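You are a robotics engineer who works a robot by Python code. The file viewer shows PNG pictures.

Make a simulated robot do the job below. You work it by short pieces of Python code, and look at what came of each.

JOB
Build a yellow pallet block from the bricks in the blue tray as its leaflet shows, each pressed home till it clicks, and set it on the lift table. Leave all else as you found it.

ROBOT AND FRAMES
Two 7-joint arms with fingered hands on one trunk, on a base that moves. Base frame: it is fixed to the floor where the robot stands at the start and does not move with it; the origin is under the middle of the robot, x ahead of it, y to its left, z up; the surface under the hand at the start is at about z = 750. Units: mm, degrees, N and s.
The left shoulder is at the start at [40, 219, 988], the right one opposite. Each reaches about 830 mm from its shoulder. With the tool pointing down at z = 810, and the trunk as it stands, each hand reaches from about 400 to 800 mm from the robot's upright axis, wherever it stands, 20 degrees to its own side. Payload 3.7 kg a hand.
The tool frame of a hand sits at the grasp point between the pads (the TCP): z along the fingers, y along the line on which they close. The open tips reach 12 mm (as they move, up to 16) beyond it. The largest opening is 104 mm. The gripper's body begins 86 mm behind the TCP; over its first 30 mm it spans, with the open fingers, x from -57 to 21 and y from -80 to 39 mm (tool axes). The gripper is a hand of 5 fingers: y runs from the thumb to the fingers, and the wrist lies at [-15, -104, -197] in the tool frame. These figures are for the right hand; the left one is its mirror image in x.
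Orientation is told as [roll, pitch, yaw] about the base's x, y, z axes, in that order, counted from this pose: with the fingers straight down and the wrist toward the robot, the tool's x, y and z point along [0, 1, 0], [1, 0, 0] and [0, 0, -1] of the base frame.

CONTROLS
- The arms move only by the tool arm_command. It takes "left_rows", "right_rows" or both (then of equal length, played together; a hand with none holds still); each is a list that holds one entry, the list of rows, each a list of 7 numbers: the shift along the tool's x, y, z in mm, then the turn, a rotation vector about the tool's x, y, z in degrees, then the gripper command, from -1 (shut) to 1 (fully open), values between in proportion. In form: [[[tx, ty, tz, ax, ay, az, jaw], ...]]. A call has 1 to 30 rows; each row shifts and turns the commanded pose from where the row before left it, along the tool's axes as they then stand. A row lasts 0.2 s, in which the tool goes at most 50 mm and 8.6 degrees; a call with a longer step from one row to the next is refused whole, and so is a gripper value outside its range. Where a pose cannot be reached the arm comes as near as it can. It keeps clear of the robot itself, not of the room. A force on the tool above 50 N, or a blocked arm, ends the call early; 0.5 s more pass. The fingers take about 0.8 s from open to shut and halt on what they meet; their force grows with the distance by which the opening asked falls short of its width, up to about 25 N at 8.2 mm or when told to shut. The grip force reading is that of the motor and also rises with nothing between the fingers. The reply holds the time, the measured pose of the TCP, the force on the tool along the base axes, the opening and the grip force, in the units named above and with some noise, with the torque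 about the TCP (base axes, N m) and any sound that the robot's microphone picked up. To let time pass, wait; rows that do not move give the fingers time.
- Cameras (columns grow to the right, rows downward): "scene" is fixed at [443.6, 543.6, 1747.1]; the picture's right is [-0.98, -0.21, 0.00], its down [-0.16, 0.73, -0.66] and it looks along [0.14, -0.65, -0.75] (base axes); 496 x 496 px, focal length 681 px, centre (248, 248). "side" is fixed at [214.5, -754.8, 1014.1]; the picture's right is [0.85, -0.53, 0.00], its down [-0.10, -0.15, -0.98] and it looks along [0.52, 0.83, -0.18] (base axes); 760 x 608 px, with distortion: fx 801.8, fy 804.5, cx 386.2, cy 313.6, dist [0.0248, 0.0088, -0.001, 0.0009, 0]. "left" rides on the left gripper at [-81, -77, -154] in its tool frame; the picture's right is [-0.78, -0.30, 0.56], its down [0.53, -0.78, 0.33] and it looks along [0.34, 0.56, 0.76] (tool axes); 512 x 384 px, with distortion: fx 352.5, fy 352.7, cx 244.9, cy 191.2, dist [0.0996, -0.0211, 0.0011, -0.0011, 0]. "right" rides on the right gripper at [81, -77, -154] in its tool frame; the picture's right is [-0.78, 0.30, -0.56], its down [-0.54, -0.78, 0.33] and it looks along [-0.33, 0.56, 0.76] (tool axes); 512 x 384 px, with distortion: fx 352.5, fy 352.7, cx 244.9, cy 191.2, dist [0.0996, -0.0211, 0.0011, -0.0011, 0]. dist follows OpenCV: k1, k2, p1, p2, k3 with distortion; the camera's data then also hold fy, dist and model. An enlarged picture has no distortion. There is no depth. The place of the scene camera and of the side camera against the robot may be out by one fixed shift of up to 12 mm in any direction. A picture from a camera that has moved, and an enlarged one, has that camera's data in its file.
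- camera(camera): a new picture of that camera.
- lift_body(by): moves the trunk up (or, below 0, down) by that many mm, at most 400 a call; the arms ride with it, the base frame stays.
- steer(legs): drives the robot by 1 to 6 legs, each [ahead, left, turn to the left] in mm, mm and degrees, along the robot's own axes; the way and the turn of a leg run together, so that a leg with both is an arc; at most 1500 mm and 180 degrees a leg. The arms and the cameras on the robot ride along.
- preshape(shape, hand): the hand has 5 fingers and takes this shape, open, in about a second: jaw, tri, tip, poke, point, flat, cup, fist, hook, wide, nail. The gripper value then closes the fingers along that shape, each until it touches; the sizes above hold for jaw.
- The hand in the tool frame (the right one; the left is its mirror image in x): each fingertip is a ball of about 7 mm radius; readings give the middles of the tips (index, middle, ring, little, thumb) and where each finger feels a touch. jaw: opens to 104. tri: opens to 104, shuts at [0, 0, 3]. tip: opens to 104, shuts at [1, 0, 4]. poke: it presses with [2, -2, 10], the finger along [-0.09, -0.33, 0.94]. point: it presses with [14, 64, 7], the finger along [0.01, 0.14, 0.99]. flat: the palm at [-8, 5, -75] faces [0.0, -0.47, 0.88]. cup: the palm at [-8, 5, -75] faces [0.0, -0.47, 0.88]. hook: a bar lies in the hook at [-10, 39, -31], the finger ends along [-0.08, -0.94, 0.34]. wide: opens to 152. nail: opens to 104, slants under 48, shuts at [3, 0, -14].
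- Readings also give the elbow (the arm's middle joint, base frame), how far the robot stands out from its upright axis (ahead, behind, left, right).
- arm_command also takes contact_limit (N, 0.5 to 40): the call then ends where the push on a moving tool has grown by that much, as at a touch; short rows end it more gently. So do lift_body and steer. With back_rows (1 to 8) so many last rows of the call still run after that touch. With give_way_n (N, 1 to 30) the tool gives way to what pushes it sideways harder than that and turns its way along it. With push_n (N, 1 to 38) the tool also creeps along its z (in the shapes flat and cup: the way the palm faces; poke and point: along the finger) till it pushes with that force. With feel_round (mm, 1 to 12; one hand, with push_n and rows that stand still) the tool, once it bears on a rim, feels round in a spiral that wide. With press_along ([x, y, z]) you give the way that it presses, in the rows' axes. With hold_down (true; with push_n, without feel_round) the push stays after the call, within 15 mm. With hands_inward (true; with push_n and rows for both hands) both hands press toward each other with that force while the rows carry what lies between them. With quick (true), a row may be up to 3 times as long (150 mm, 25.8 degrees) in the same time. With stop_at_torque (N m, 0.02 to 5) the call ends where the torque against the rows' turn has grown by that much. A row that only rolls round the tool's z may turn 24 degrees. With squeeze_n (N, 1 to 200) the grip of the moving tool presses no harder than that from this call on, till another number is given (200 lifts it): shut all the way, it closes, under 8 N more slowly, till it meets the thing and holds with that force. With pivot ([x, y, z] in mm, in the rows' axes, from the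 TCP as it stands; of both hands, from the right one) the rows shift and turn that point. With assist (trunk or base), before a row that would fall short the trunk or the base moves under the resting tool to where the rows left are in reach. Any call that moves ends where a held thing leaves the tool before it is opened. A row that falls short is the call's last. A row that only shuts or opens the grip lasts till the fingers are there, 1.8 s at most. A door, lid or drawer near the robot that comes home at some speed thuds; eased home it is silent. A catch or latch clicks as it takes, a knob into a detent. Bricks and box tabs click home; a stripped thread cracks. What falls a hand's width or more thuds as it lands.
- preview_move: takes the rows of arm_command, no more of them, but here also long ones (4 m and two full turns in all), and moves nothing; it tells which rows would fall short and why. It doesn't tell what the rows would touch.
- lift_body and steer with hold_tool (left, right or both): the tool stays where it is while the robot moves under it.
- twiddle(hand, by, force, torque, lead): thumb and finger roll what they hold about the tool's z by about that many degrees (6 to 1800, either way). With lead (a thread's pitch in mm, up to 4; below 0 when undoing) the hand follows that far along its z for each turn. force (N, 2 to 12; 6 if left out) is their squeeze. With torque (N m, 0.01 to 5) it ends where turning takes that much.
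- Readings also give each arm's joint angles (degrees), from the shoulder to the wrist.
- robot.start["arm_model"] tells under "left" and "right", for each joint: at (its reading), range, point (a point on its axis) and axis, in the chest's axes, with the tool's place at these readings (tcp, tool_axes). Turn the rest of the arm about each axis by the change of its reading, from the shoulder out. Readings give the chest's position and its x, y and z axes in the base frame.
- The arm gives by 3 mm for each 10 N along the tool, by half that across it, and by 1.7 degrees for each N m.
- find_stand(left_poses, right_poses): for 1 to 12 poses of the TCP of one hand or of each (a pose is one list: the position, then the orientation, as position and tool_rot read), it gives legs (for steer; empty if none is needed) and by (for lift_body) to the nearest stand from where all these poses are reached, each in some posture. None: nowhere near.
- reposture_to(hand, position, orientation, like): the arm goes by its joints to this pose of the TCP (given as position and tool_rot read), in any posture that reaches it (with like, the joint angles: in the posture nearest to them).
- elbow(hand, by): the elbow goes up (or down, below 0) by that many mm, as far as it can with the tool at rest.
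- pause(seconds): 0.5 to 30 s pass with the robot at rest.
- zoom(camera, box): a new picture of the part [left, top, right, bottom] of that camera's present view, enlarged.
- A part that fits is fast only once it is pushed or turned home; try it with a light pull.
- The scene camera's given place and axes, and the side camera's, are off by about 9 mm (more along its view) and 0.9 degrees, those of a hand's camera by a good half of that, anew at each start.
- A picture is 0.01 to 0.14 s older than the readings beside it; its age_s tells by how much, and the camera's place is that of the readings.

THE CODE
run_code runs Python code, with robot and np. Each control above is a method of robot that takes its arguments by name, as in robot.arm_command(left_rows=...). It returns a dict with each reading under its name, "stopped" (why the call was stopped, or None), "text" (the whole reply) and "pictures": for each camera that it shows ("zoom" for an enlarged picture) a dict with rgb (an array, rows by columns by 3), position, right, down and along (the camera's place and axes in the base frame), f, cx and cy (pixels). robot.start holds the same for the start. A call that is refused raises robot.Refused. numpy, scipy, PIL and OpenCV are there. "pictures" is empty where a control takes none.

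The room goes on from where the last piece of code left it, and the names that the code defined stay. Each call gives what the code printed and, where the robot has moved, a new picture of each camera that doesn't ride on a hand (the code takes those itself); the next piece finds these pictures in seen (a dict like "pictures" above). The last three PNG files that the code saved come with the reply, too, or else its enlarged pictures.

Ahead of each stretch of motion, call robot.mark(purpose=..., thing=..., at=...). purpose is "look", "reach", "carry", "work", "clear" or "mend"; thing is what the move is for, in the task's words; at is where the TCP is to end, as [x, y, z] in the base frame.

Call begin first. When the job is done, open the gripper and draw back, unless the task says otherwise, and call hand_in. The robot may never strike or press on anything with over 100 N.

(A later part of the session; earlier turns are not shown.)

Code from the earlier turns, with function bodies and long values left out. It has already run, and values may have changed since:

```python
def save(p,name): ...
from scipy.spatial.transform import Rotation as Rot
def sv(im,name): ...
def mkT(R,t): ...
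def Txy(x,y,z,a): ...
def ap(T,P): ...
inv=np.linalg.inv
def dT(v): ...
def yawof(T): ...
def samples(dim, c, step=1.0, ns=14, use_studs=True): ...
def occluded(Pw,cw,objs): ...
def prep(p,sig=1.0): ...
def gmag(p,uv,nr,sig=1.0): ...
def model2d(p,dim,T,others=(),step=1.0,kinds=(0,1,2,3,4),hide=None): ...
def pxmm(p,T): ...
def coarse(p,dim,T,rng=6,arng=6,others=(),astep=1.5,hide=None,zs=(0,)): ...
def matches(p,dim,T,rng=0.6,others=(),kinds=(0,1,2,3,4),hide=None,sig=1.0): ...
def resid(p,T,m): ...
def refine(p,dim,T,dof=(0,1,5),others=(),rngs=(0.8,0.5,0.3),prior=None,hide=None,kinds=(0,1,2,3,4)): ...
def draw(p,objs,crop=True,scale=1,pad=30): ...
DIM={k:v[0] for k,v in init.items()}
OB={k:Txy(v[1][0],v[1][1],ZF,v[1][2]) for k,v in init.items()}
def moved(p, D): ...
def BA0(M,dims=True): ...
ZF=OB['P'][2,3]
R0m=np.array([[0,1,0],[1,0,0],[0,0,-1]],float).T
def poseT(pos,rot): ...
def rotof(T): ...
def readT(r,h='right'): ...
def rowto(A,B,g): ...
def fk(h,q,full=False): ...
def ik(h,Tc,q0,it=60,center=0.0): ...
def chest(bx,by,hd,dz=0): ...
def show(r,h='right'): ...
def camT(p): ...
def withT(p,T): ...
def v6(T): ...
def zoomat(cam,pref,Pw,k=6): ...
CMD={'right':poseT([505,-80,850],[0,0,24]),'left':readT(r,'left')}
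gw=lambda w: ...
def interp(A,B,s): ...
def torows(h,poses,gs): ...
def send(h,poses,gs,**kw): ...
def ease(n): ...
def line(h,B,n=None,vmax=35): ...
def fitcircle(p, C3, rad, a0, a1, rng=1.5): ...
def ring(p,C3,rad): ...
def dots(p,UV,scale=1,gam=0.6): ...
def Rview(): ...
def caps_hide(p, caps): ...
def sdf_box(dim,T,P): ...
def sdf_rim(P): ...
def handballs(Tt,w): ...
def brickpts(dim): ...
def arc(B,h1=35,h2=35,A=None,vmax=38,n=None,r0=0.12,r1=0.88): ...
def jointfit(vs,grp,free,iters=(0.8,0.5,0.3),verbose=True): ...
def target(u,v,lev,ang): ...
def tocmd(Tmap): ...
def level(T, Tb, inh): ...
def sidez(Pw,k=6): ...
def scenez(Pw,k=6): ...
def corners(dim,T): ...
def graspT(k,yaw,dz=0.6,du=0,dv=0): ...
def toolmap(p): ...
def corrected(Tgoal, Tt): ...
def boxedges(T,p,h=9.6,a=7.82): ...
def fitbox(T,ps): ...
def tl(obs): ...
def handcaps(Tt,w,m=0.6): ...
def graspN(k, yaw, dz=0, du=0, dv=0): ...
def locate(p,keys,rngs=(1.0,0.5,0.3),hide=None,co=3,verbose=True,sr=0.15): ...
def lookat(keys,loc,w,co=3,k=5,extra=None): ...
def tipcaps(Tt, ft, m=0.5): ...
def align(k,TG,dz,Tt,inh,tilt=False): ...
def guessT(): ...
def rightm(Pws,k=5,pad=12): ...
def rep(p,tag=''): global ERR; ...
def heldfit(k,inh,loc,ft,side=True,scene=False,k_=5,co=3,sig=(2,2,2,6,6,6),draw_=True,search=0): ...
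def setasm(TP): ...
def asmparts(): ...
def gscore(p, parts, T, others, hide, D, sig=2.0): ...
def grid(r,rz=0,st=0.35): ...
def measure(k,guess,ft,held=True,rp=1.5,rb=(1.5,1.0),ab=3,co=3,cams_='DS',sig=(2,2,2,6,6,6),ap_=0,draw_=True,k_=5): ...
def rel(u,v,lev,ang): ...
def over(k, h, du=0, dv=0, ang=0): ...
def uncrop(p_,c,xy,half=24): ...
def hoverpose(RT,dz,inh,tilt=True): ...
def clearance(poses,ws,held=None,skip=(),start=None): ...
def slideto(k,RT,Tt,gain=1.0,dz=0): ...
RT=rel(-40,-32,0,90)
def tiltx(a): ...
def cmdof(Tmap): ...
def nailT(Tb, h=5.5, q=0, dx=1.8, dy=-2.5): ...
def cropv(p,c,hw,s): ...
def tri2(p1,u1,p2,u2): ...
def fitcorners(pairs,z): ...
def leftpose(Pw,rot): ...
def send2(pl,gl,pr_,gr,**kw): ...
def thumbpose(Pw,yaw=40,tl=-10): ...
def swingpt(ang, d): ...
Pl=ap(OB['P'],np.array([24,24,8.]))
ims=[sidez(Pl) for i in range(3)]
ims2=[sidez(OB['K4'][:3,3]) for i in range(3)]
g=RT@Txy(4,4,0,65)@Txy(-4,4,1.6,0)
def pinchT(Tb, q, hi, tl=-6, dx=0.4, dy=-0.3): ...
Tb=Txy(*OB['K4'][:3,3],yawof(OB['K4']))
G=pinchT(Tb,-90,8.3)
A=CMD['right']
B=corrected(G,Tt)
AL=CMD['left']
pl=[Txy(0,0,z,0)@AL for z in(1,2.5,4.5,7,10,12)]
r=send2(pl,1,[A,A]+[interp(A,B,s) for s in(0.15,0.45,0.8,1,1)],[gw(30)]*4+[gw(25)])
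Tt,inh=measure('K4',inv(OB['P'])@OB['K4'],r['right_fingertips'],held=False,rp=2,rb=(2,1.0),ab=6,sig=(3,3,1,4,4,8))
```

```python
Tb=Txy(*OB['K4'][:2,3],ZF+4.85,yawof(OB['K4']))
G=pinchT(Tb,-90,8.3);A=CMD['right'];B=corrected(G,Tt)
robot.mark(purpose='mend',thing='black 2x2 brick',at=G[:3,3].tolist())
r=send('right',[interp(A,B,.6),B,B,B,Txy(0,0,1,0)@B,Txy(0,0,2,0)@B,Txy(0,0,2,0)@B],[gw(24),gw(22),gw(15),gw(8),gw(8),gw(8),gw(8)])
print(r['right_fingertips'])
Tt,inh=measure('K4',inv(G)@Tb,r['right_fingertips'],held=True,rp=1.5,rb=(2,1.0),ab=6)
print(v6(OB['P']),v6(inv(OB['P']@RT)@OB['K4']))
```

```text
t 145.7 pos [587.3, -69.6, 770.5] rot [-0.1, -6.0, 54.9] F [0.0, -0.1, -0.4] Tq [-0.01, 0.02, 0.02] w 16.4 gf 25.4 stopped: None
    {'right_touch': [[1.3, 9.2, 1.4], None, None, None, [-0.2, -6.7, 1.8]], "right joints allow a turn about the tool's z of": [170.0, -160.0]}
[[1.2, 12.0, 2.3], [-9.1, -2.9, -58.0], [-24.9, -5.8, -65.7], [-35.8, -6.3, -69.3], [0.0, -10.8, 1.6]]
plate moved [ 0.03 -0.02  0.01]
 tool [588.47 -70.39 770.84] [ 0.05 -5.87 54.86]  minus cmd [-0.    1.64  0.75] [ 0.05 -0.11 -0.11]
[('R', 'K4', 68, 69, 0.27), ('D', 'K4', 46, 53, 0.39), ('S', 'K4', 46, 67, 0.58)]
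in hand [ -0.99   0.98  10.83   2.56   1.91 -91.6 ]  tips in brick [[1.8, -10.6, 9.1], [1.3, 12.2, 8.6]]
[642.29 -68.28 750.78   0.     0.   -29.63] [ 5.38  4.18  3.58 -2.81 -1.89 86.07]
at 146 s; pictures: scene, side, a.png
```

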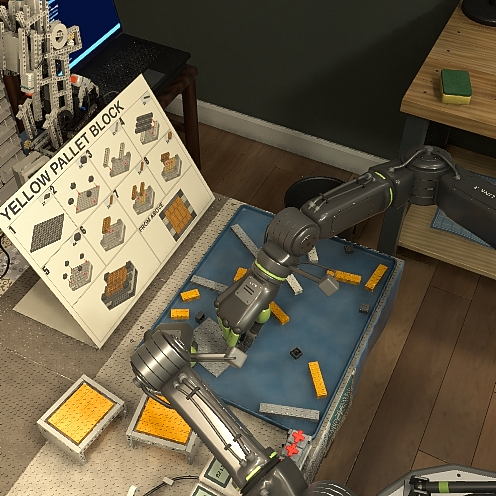

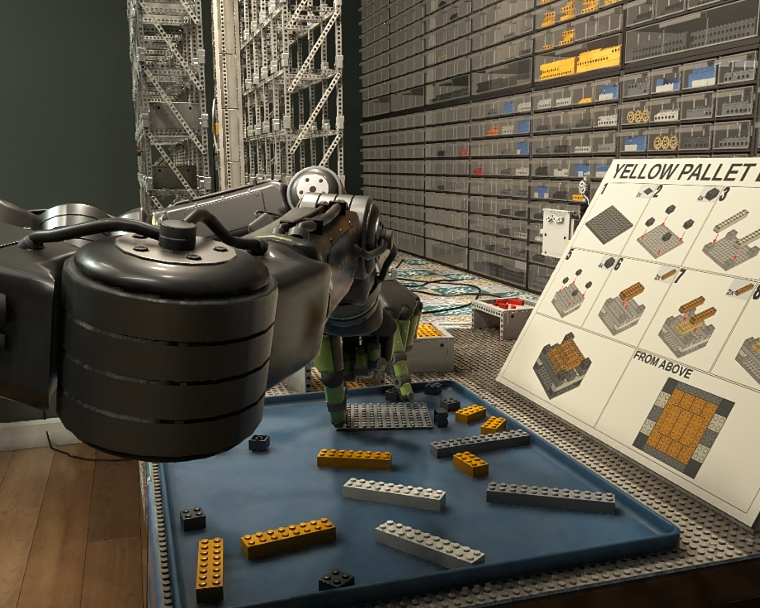

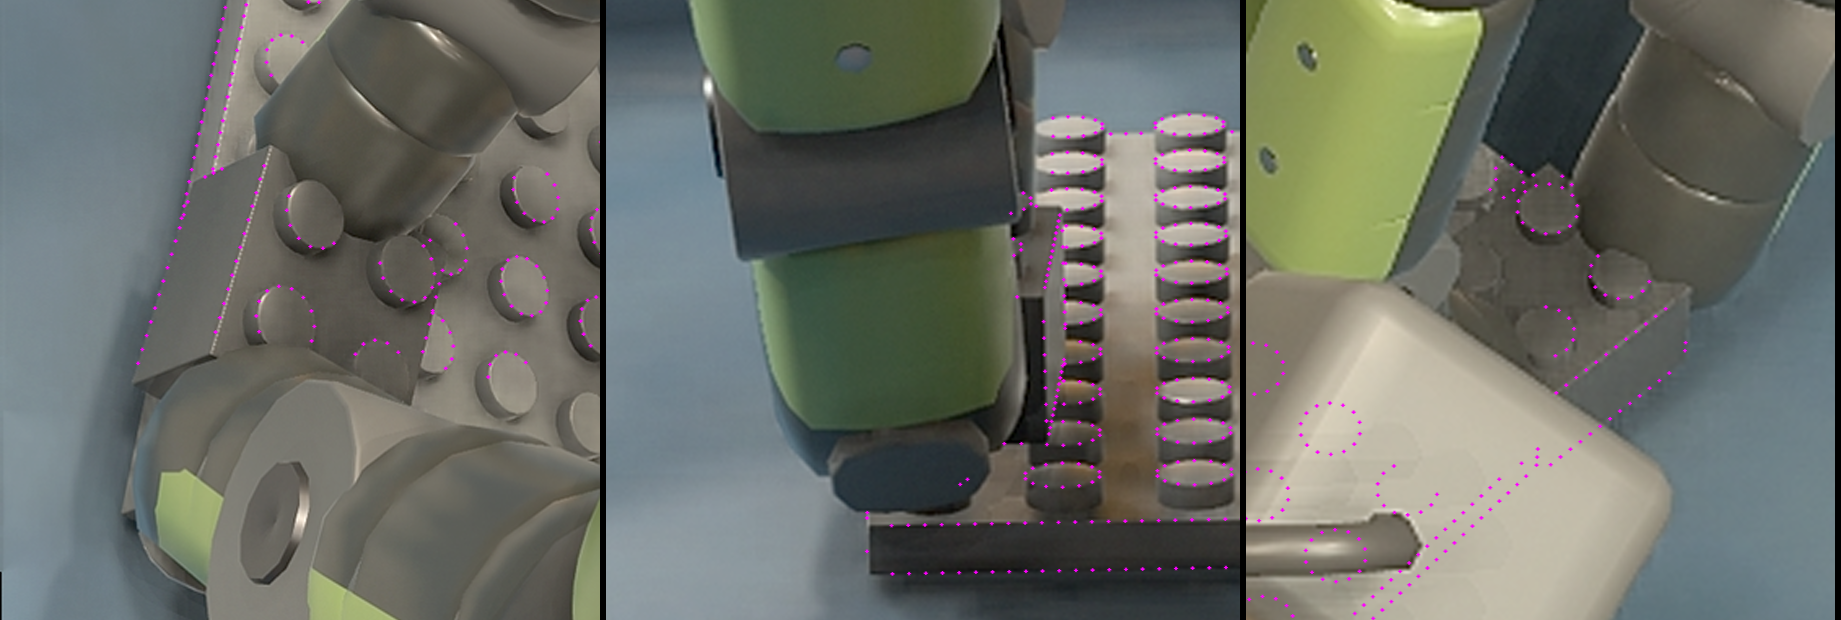

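```python
RT4=rel(-40,-32,0,180);TG=OB['P']@RT4
A=CMD['right'];B=align('K4',TG,2.9,Tt,inh,tilt=True);print(B[:3,3]-A[:3,3],rotof(B))
robot.mark(purpose='carry',thing='black 2x2 brick',at=B[:3,3].tolist())
r=send('right',[Txy(0,0,0.4,0)@interp(A,B,s) for s in(0.2,0.55,0.88)]+[B,B],gw(8))
print(r['right_fingertips'])
Tt,inh=measure('K4',inh,r['right_fingertips'],held=True,rp=1,rb=(1,1.0),ab=2)
print(v6(OB['P']),v6(inv(OB['P']@RT4)@OB['K4']))
```

```text
[ 1.41 -6.43 -0.57] [ 0.41 -2.71 58.85]
t 146.8 pos [589.7, -76.6, 770.4] rot [0.0, -2.8, 58.9] F [0.3, -0.2, -0.1] Tq [0.01, -0.01, 0.0] w 16.1 gf 24.9 stopped: None
    {'right_touch': [[0.5, 9.3, 2.6], None, None, None, [-0.2, -6.6, 2.5]], "right joints allow a turn about the tool's z of": [180.0, -140.0]}
[[1.2, 12.0, 2.3], [-9.1, -2.9, -58.0], [-24.9, -5.8, -65.7], [-36.3, -5.9, -70.5], [0.0, -10.8, 1.6]]
plate moved [-0.01  0.04  0.  ]
 tool [590.31 -77.31 770.59] [ 0.28 -2.8  58.81]  minus cmd [0.42 1.16 1.07] [-0.13 -0.08 -0.04]
[('R', 'K4', 68, 69, 0.28), ('D', 'K4', 42, 42, 0.16), ('S', 'K4', 60, 67, 0.41)]
in hand [ -0.98   1.    10.83   2.51   1.73 -91.66]  tips in brick [[1.8, -10.6, 9.1], [1.3, 12.2, 8.7]]
[642.3  -68.24 750.78   0.     0.   -29.63] [-0.64  0.24  3.23 -0.11  0.25  0.11]
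at 147 s; pictures: scene, side, a.png
```

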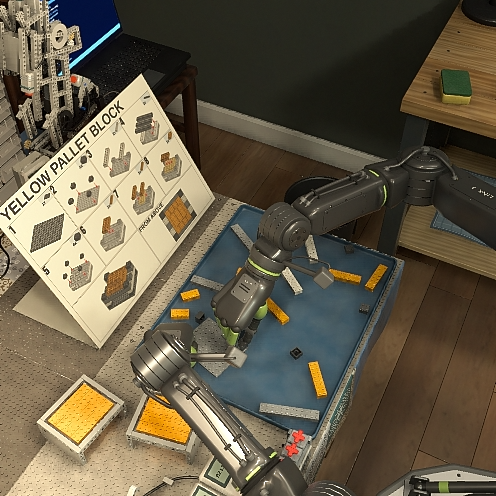

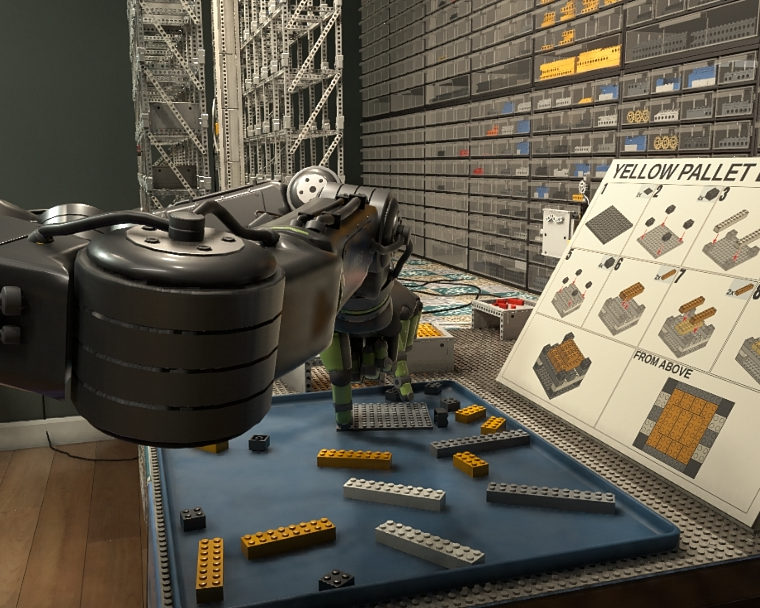

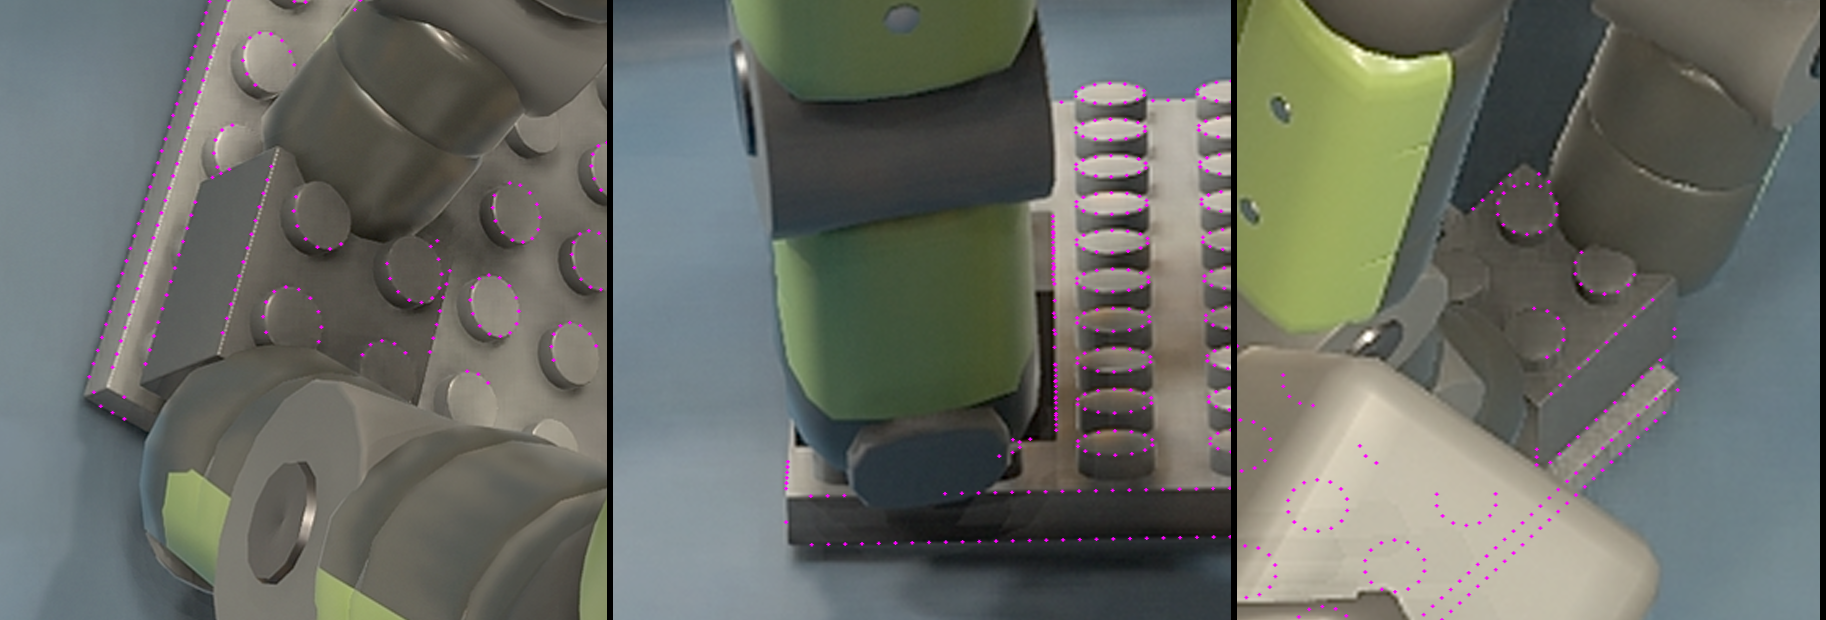

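```python
TG=OB['P']@RT4
ps=[align('K4',TG,z,Tt,inh,tilt=True) for z in(2.8,2.4,1.6,0.8,0.2,0.2,0.2)]
robot.mark(purpose='work',thing='black 2x2 brick',at=ps[-1][:3,3].tolist())
r=send('right',ps,gw(8))
print(r['right_fingertips'])
Tt,inh=measure('K4',inh,r['right_fingertips'],held=True,rp=1,rb=(1,1.0),ab=2)
print(v6(OB['P']),v6(inv(OB['P']@RT4)@OB['K4']))
```

```text
t 148.7 pos [589.8, -76.7, 769.3] rot [0.4, -2.7, 58.8] F [1.6, 0.5, 1.3] Tq [0.01, 0.01, -0.03] w 8.2 gf 10.1 stopped: None
    {'left_mean force': [-0.2, -0.12, -0.33], 'right_mean force': [-0.13, 0.04, 0.92], "right joints allow a turn about the tool's z of": [200.0, -140.0]}
[[7.8, 5.6, 1.9], [-9.1, -2.9, -58.0], [-24.6, -4.2, -65.4], [-38.3, -4.9, -71.1], [-7.1, -2.8, -0.7]]
plate moved [0.1  1.81 0.28]
 tool [592.35 -78.07 769.08] [ 0.7  -2.49 58.56]  minus cmd [ 2.84 -0.12  2.58] [ 0.04  0.11 -0.17]
[('R', 'K4', 8, 24, 0.35), ('D', 'K4', 9, 33, 0.2), ('S', 'K4', 13, 21, 0.57)]
in hand [ -0.67   0.3   10.85   2.54  -0.23 -95.49]  tips in brick [[7.7, -5.8, 9.3], [-6.4, 4.0, 11.3]]
[643.28 -66.71 750.78   0.     0.   -29.35] [-2.11  2.27  1.65 -1.06  1.18  3.4 ]
at 149 s; pictures: scene, side, a.png
```

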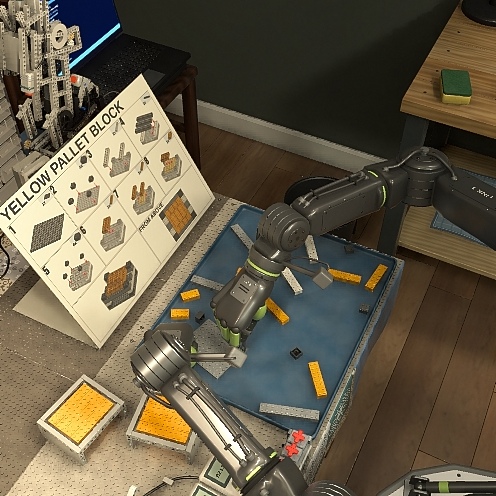

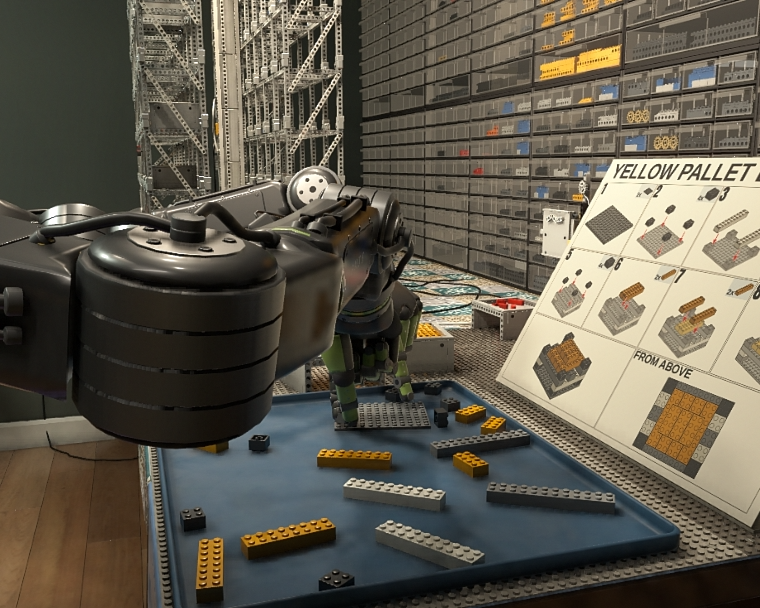

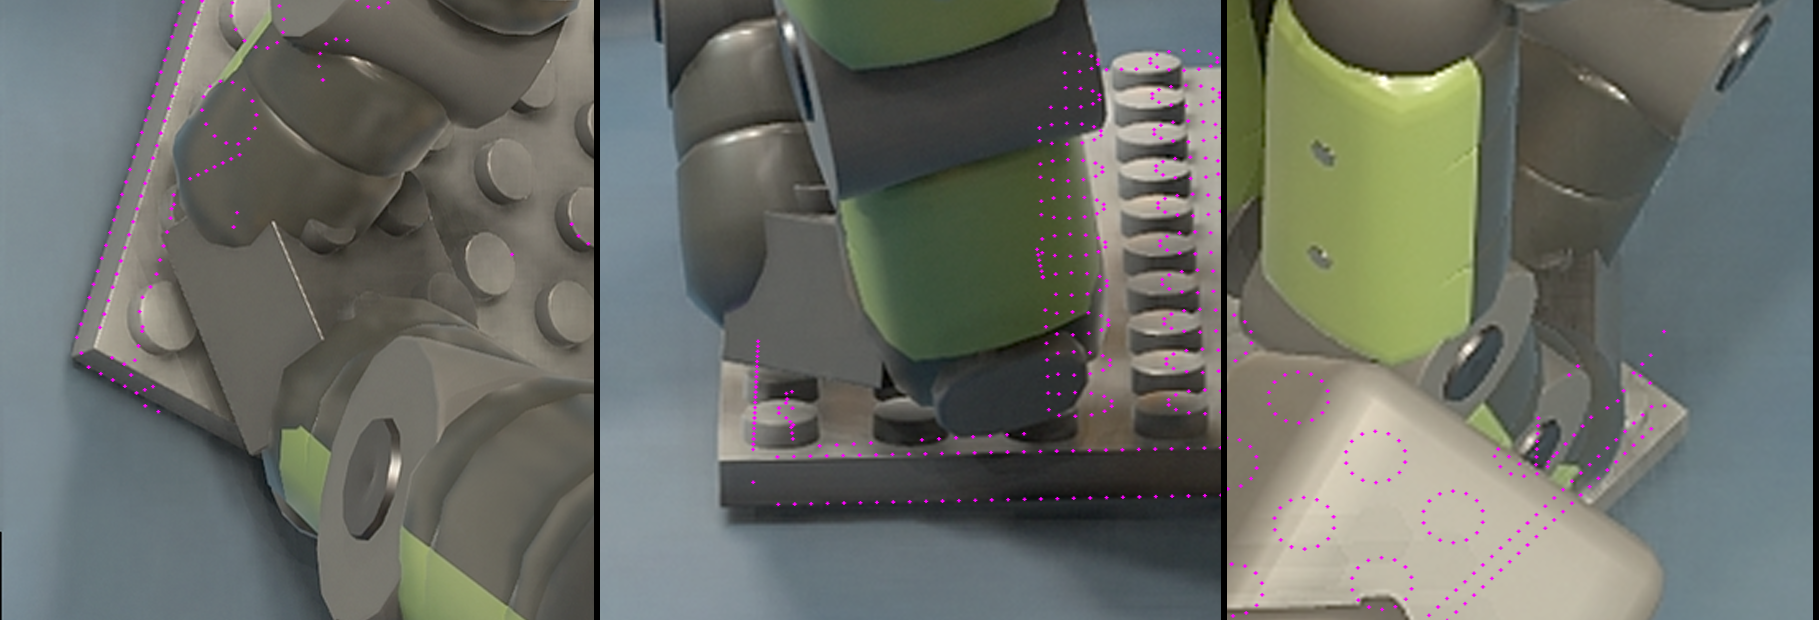

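```python
A=CMD['right'];U=Txy(0,0,4,0)@A
robot.mark(purpose='mend',thing='black 2x2 brick',at=U[:3,3].tolist())
r=send('right',[interp(A,U,.3),interp(A,U,.8),U,U],gw(36),squeeze_n=2)
print(r['right_fingertips'])
c=ap(OB['P'],np.array([-30,-22,5.]))
pz=sidez(c);pc=scenez(c);pr=rightm(corners(DIM['P'],OB['P']),4,20)
save(pz,'d.png');save(pc,'s.png');save(pr,'r.png')
```

```text
t 149.8 pos [588.8, -78.1, 769.8] rot [0.5, -2.7, 58.8] F [0.3, 0.3, 0.3] Tq [0.02, -0.01, -0.01] w 36.2 gf 0.1 stopped: None
    {"right joints allow a turn about the tool's z of": [200.0, -140.0]}
[[1.1, 24.7, 3.5], [-8.8, -4.3, -48.3], [-25.1, -7.4, -55.9], [-36.7, -7.2, -62.2], [-0.2, -25.6, 3.5]]
at 150 s; pictures: scene, side, d.png, s.png, r.png
```

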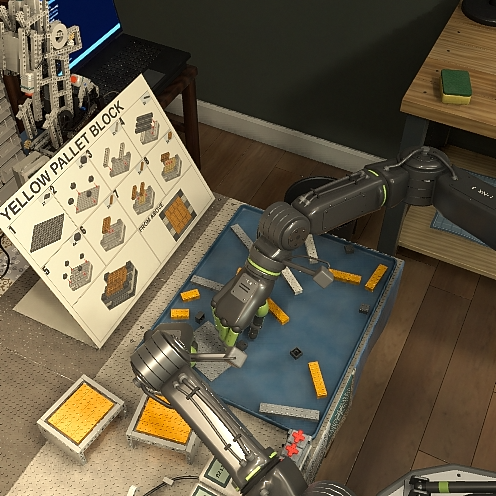

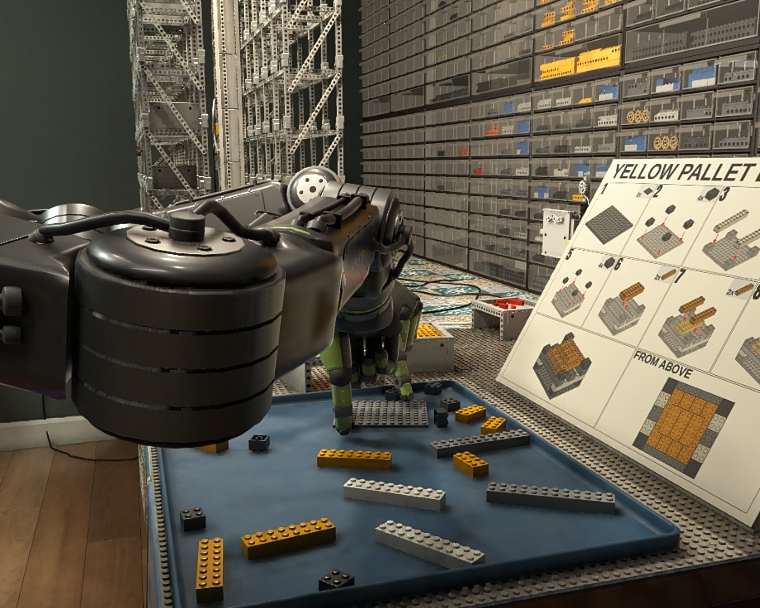

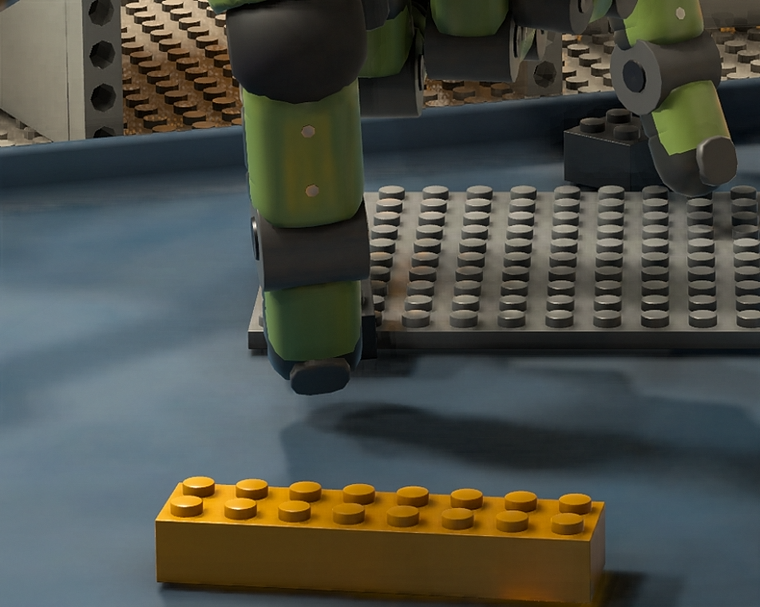

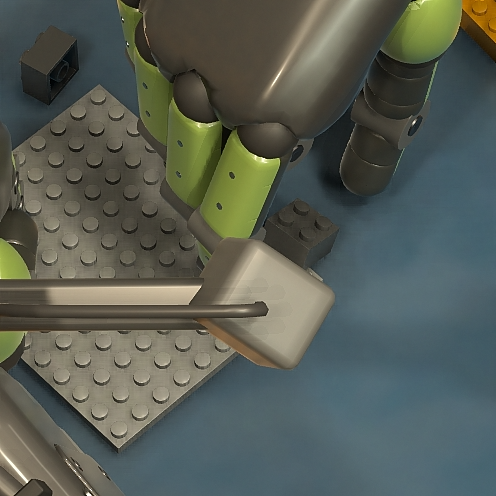

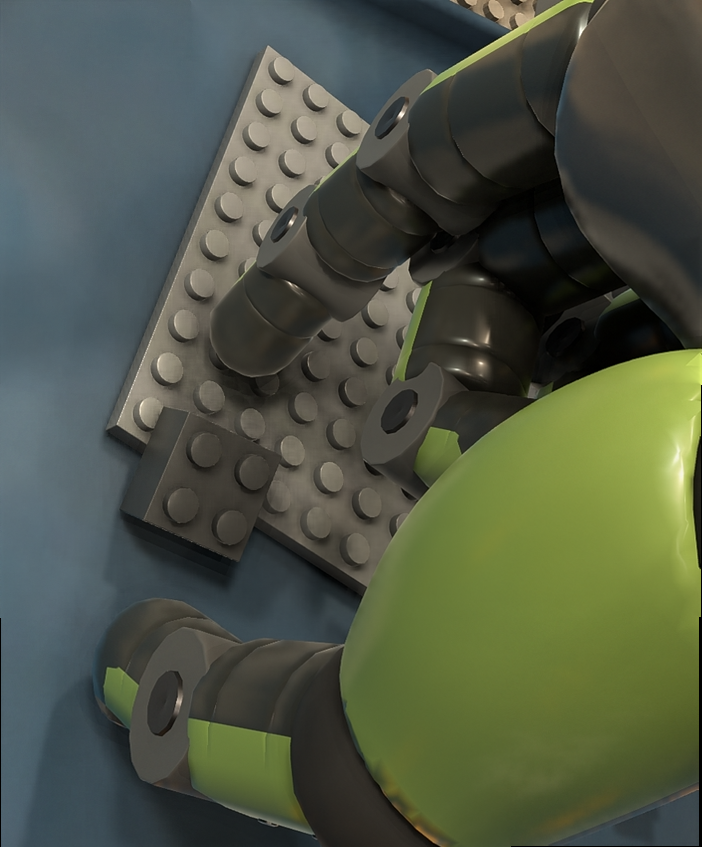

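```python
x=fitcorners([(pc,(100,86),(47.9,-39.9)),(pc,(118,447),(-47.9,39.9)),(pz,(248,334),(-47.9,-39.9))],ZF+3.2)
OB['P']=Txy(x[0],x[1],ZF,x[2])
def eul(x,y,z=0): return mkT(Rot.from_euler('xyz',[x,y,z],degrees=True).as_matrix(),[0,0,0])
ERR=np.array(r['right_position'])-CMD['right'][:3,3]
g=Txy(-33,-42,2.7,-5)@eul(18,0)
Tt,inh=measure('K4',g,r['right_fingertips'],held=False,rp=2,ap_=1.4,rb=(5,1.0),ab=10,sig=(3,3,2,8,8,8))
print(v6(OB['P']),v6(inv(OB['P'])@OB['K4']))
```

```text
[644.76 -59.83 -32.71] [ 0.6 -1.  -0.8  0.1  0.2  1. ]
plate moved [ 0.16  0.39 -0.34]
 tool [589.51 -77.7  770.59] [ 0.59 -2.64 58.89]  minus cmd [0.01 0.24 0.09] [-0.07 -0.04  0.16]
[('R', 'K4', 152, 155, 0.27), ('D', 'K4', 24, 29, 0.59), ('S', 'K4', 112, 140, 0.33)]
in hand [ -2.11   3.8   13.93 -17.76  12.99  83.77]  tips in brick [[-0.8, 23.4, 2.8], [-3.5, -23.8, 19.9]]
[645.11 -59.59 750.78   0.     0.   -33.06] [-34.52 -41.13   3.43  22.55  -2.24   7.01]
at 150 s; pictures: a.png
```

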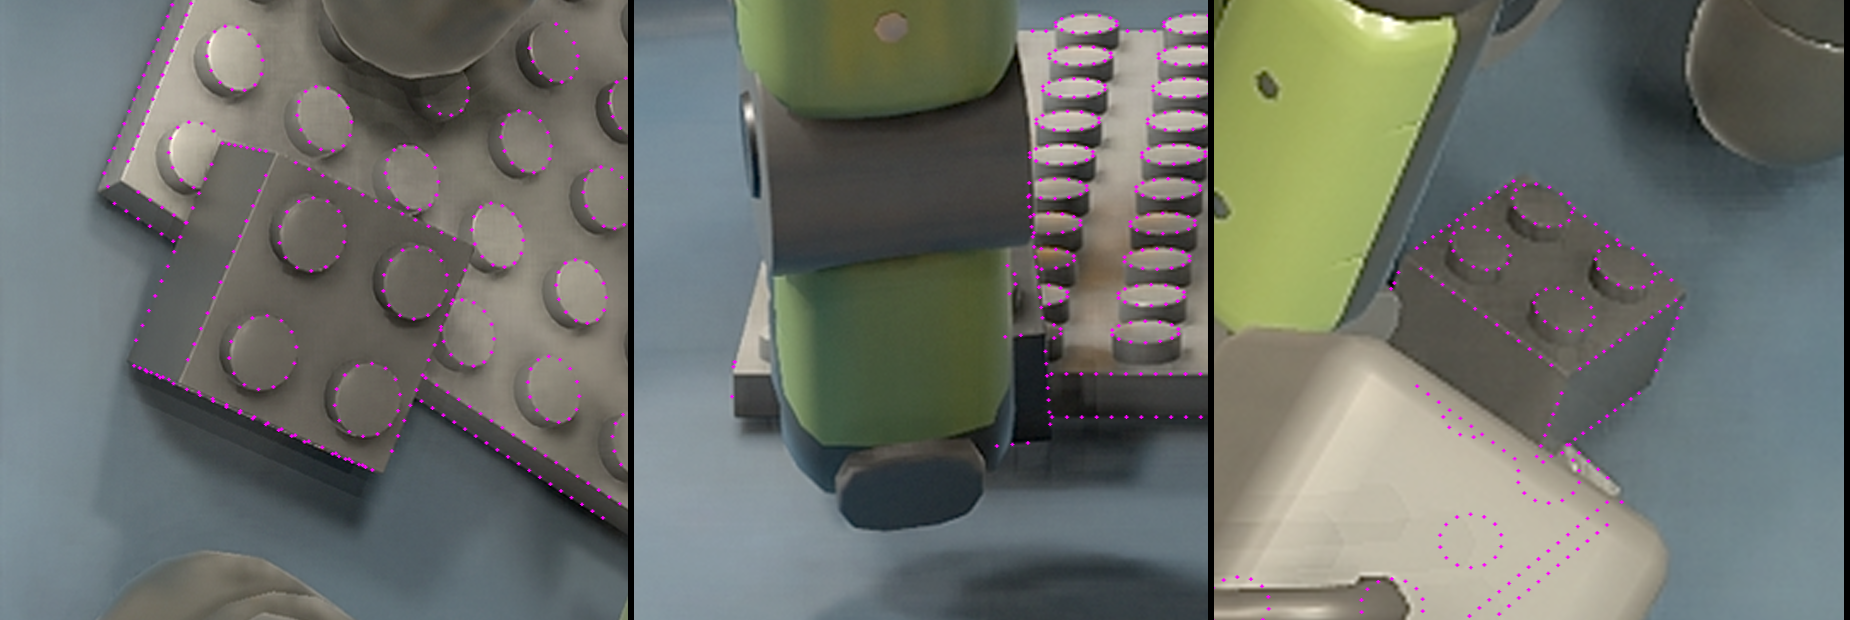

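```python
G=pinchT(OB['K4'],0,8.7,tl=-3);print(G[:3,3],rotof(G),ap(inv(OB['K4'])@G,np.array([[0.4,11,4.2],[0,-11.4,3.2]])))
A=CMD['right'];B=cmdof(G@Txy(0,0,-2.5,0))
H=cmdof(G@Txy(0,0,-22,0));A1=Txy(0,0,16,0)@A
prr_=[interp(A,A1,.4),A1]+[interp(A1,H,s) for s in np.r_[0.05,np.linspace(0.13,0.93,11),0.98]]+[interp(H,B,s) for s in(0.25,0.6,0.88,1,1)]
print(max(np.degrees(Rot.from_matrix(a[:3,:3].T@b[:3,:3]).magnitude()) for a,b in zip(prr_,prr_[1:])))
AL=CMD['left'];LREST=poseT([655,130,880],[0,0,-60])
pl=[]
for s in ease(8):
    T=interp(AL,LREST,s**1.5);T[2,3]=AL[2,3]+(LREST[2,3]-AL[2,3])*s**0.7;pl.append(T)
pl2=pl+[pl[-1]]*(len(prr_)-len(pl))
print(robot.preview_move(left_rows=[torows('left',pl2,[1]*len(pl2))],right_rows=[torows('right',prr_,[gw(26)]*len(prr_))])['text'][:400])
print(clearance(prr_,26,skip=('K6',)))
```

```text
[590.94 -79.5  765.44] [ 22.48  -6.31 -27.81] [[ 11.31  -0.     8.71]
 [-11.11  -0.4    8.53]]
6.968794219389602
every row is in reach
left fingertips at the last pose, as now bent (base frame): [[674.0, 70.0, 874.0], [661.0, 138.0, 936.0], [672.0, 147.0, 941.0], [682.0, 154.0, 944.0], [655.0, 92.0, 904.0]]
right fingertips at the last pose, as now bent (base frame): [[613.0, -89.0, 771.0], [570.0, -99.0, 812.0], [559.0, -113.0, 813.0], [552.0, -125.0, 814.0], [568.0, -67.0, 766.0]]
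[(3.8, 'P'), (7.2, 'K4'), (11.3, 'K4'), (10.9, 'K4'), (10.4, 'K4'), (9.9, 'K4'), (9.6, 'K4'), (9.6, 'K4'), (9.7, 'K4'), (10.1, 'K4'), (10.8, 'K4'), (11.9, 'K4'), (13.2, 'K4'), (14.4, 'K4'), (15.3, 'K4'), (11.4, 'K4'), (7.0, 'K4'), (5.0, 'K4'), (4.3, 'P'), (4.3, 'P')]
at 150 s; pictures: scene, side
```

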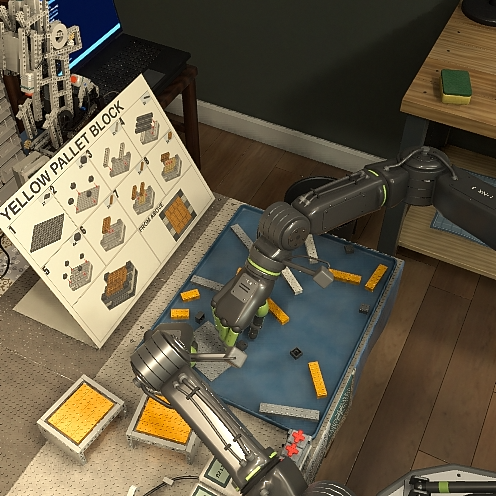

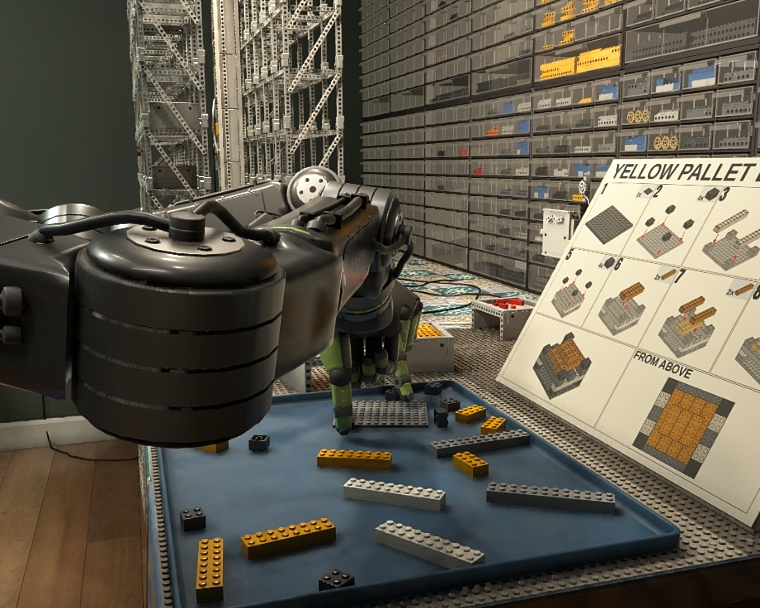

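```python
robot.mark(purpose='reach',thing='black 2x2 brick',at=G[:3,3].tolist())
r=send2(pl2,1,prr_,[gw(36)]*3+[gw(26)])
print(r['right_joint angles'])
Tt,inh=measure('K4',inv(OB['P'])@OB['K4'],r['right_fingertips'],held=False,rp=1,rb=(1,1.0),ab=3,sig=(2,2,1,4,4,6),co=5)
print(v6(OB['P']),v6(inv(OB['P'])@OB['K4']))
```

```text
t 154.5 pos [656.3, 128.8, 879.1] rot [0.8, 0.7, -59.8] F [-0.1, -0.9, -0.7] Tq [0.01, 0.03, 0.01] w 0.1 gf 0.0 stopped: None
    {"left joints allow a turn about the tool's z of": [50.0, -150.0], "right joints allow a turn about the tool's z of": [80.0, -70.0]}
t 154.5 pos [589.7, -78.8, 772.0] rot [22.3, -6.4, -27.2] F [0.3, 1.0, 0.1] Tq [0.02, -0.02, 0.02] w 24.3 gf 0.0 stopped: None
    {"left joints allow a turn about the tool's z of": [50.0, -150.0], "right joints allow a turn about the tool's z of": [80.0, -70.0]}
[64.7, 42.4, -71.2, 118.6, 27.8, -85.6, 103.3]
plate moved [ 0.04  0.03 -0.03]
 tool [591.67 -78.44 770.75] [ 22.27  -6.44 -27.43]  minus cmd [1.66 1.71 0.49] [-0.21 -0.13  0.38]
[('R', 'K4', 145, 155, 0.41), ('D', 'K4', 140, 149, 0.38), ('S', 'K4', 134, 149, 0.41)]
in hand [-1.5  -1.57 14.26  3.08  0.57  0.31]  tips in brick [[20.8, 1.5, 11.5], [-21.8, 2.0, 10.0]]
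[645.15 -59.59 750.78   0.     0.   -33.09] [-34.54 -41.12   3.5   22.93  -2.13   7.16]
at 155 s; pictures: scene, side, a.png
```

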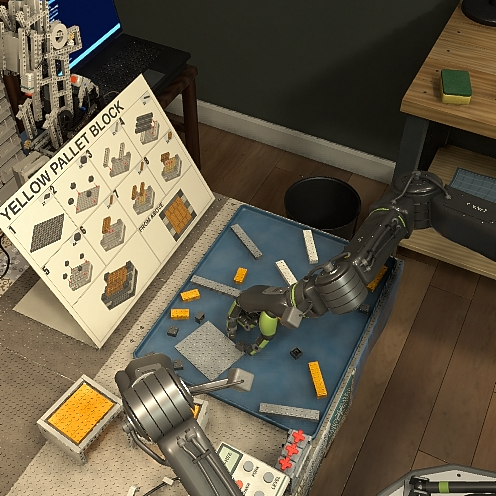

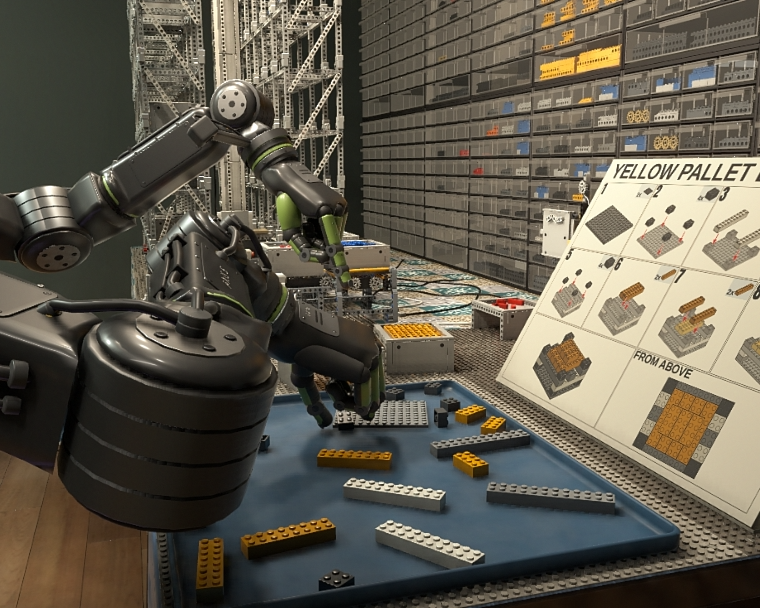

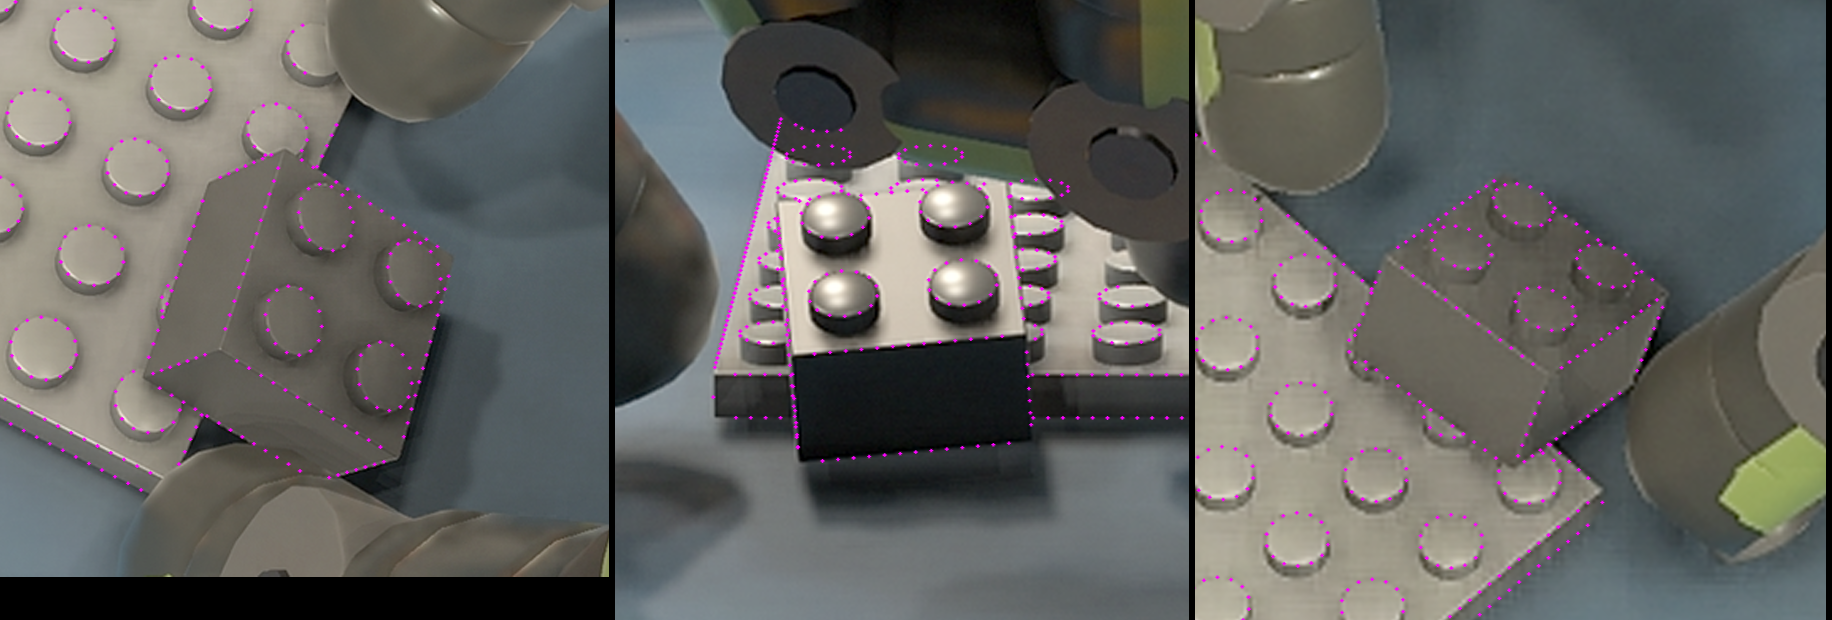

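```python
G=pinchT(OB['K4'],0,8.6,tl=-3);A=CMD['right'];B=corrected(G,Tt)
robot.mark(purpose='reach',thing='black 2x2 brick',at=G[:3,3].tolist())
r=send('right',[interp(A,B,.6),B,B,B,Txy(0,0,1.5,0)@B,Txy(0,0,4.5,0)@B,Txy(0,0,7,0)@B],[gw(24),gw(22),gw(19),gw(7),gw(7),gw(7),gw(7)],squeeze_n=3)
print(r['right_fingertips'])
Tt,inh=measure('K4',inv(G)@OB['K4'],r['right_fingertips'],held=True,rp=1.5,rb=(2,1.0),ab=6)
print(v6(OB['P']),v6(inv(OB['P'])@OB['K4']))
```

```text
t 157.2 pos [589.6, -79.6, 774.6] rot [23.0, -6.4, -27.8] F [-0.2, -0.5, -0.4] Tq [0.01, 0.03, 0.0] w 7.6 gf 1.8 stopped: None
    {'right_touch': [[1.2, 7.0, 4.2], None, None, None, [0.0, -8.8, 2.7]], "right joints allow a turn about the tool's z of": [80.0, -70.0]}
[[0.9, 9.3, 4.1], [-8.7, -4.3, -52.0], [-23.9, -6.7, -58.4], [-36.2, -8.2, -65.5], [0.1, -12.1, 3.5]]
plate moved [-0.07 -0.01 -0.03]
 tool [591.62 -79.25 774.85] [ 22.97  -6.39 -27.98]  minus cmd [2.56 1.63 0.35] [-0.1  -0.28  0.09]
[('R', 'K4', 63, 68, 0.32), ('D', 'K4', 71, 79, 0.37), ('S', 'K4', 61, 69, 0.34)]
in hand [-0.54 -0.56 12.12  2.98 -2.23 -2.82]  tips in brick [[9.5, 0.6, 8.6], [-11.9, 0.9, 8.0]]
[645.08 -59.56 750.78   0.     0.   -33.12] [-33.3  -41.55  10.1   20.69  -3.03   9.6 ]
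at 157 s; pictures: scene, side, a.png
```

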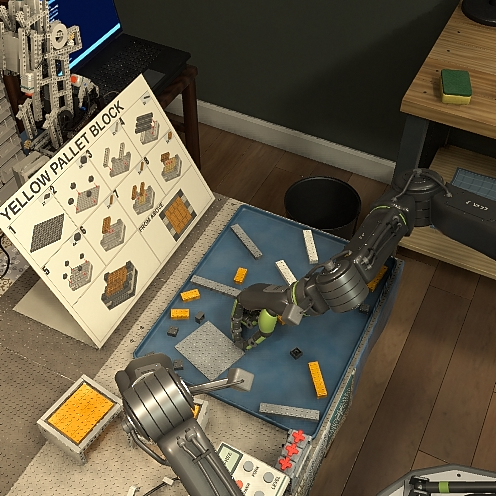

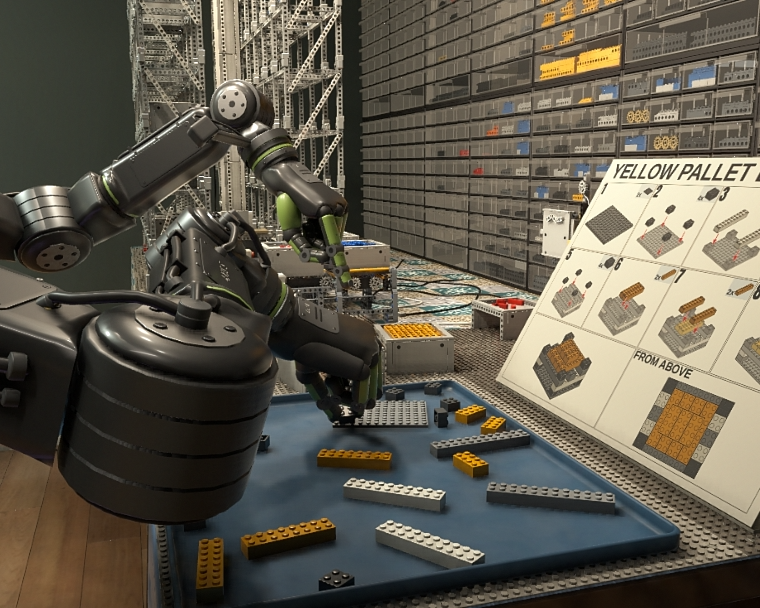

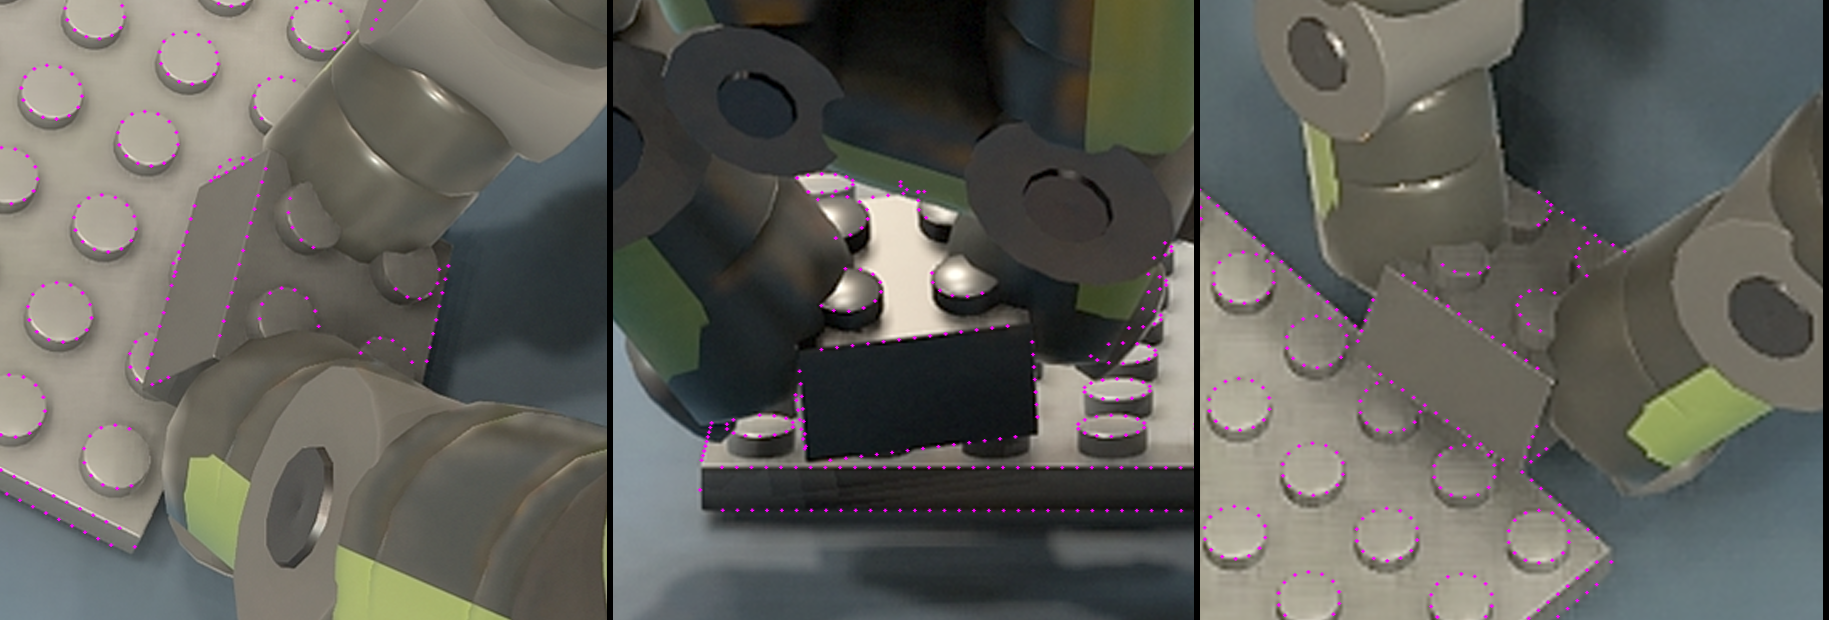

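```python
RT4=rel(-40,-32,0,0);TG=OB['P']@RT4
A=CMD['right'];B=align('K4',TG,3.4,Tt,inh,tilt=True);print(B[:3,3]-A[:3,3],rotof(B))
robot.mark(purpose='carry',thing='black 2x2 brick',at=B[:3,3].tolist())
ps=[Txy(0,0,2.5*np.sin(np.pi*s),0)@interp(A,B,s) for s in(0.1,0.33,0.62,0.86,0.97,1,1)]
r=send('right',ps,gw(7))
print(r['right_fingertips'])
Tt,inh=measure('K4',inh,r['right_fingertips'],held=True,rp=1,rb=(1,1.0),ab=2)
print(v6(OB['P']),v6(inv(OB['P']@RT4)@OB['K4']))
```

```text
[ 2.2  15.14 -2.72] [  2.41  -2.69 -36.18]
t 158.8 pos [591.1, -65.3, 772.5] rot [2.1, -2.8, -36.2] F [0.3, 0.6, 0.5] Tq [0.0, 0.03, 0.0] w 6.3 gf 0.9 stopped: None
    {'right_touch': [[1.4, 6.6, 3.6], None, None, None, [-0.1, -7.3, 3.0]], "right joints allow a turn about the tool's z of": [80.0, -250.0]}
[[1.0, 9.9, 4.3], [-8.9, -3.8, -48.1], [-25.4, -6.9, -57.1], [-37.1, -8.1, -63.4], [0.1, -12.1, 3.5]]
plate moved [-0.01  0.02  0.03]
 tool [592.82 -64.39 772.16] [  2.2   -2.84 -36.05]  minus cmd [1.56 1.35 0.37] [-0.2  -0.15  0.13]
[('R', 'K4', 62, 70, 0.6), ('D', 'K4', 73, 81, 0.48), ('S', 'K4', 13, 68, 0.43)]
in hand [-0.65 -0.14 12.76  0.47 -2.99 -2.02]  tips in brick [[10.0, 0.8, 8.6], [-12.0, 0.7, 9.2]]
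[645.08 -59.54 750.78   0.     0.   -33.08] [-0.27 -0.91  2.8  -0.9  -2.39 -0.96]
at 159 s; pictures: scene, side, a.png
```

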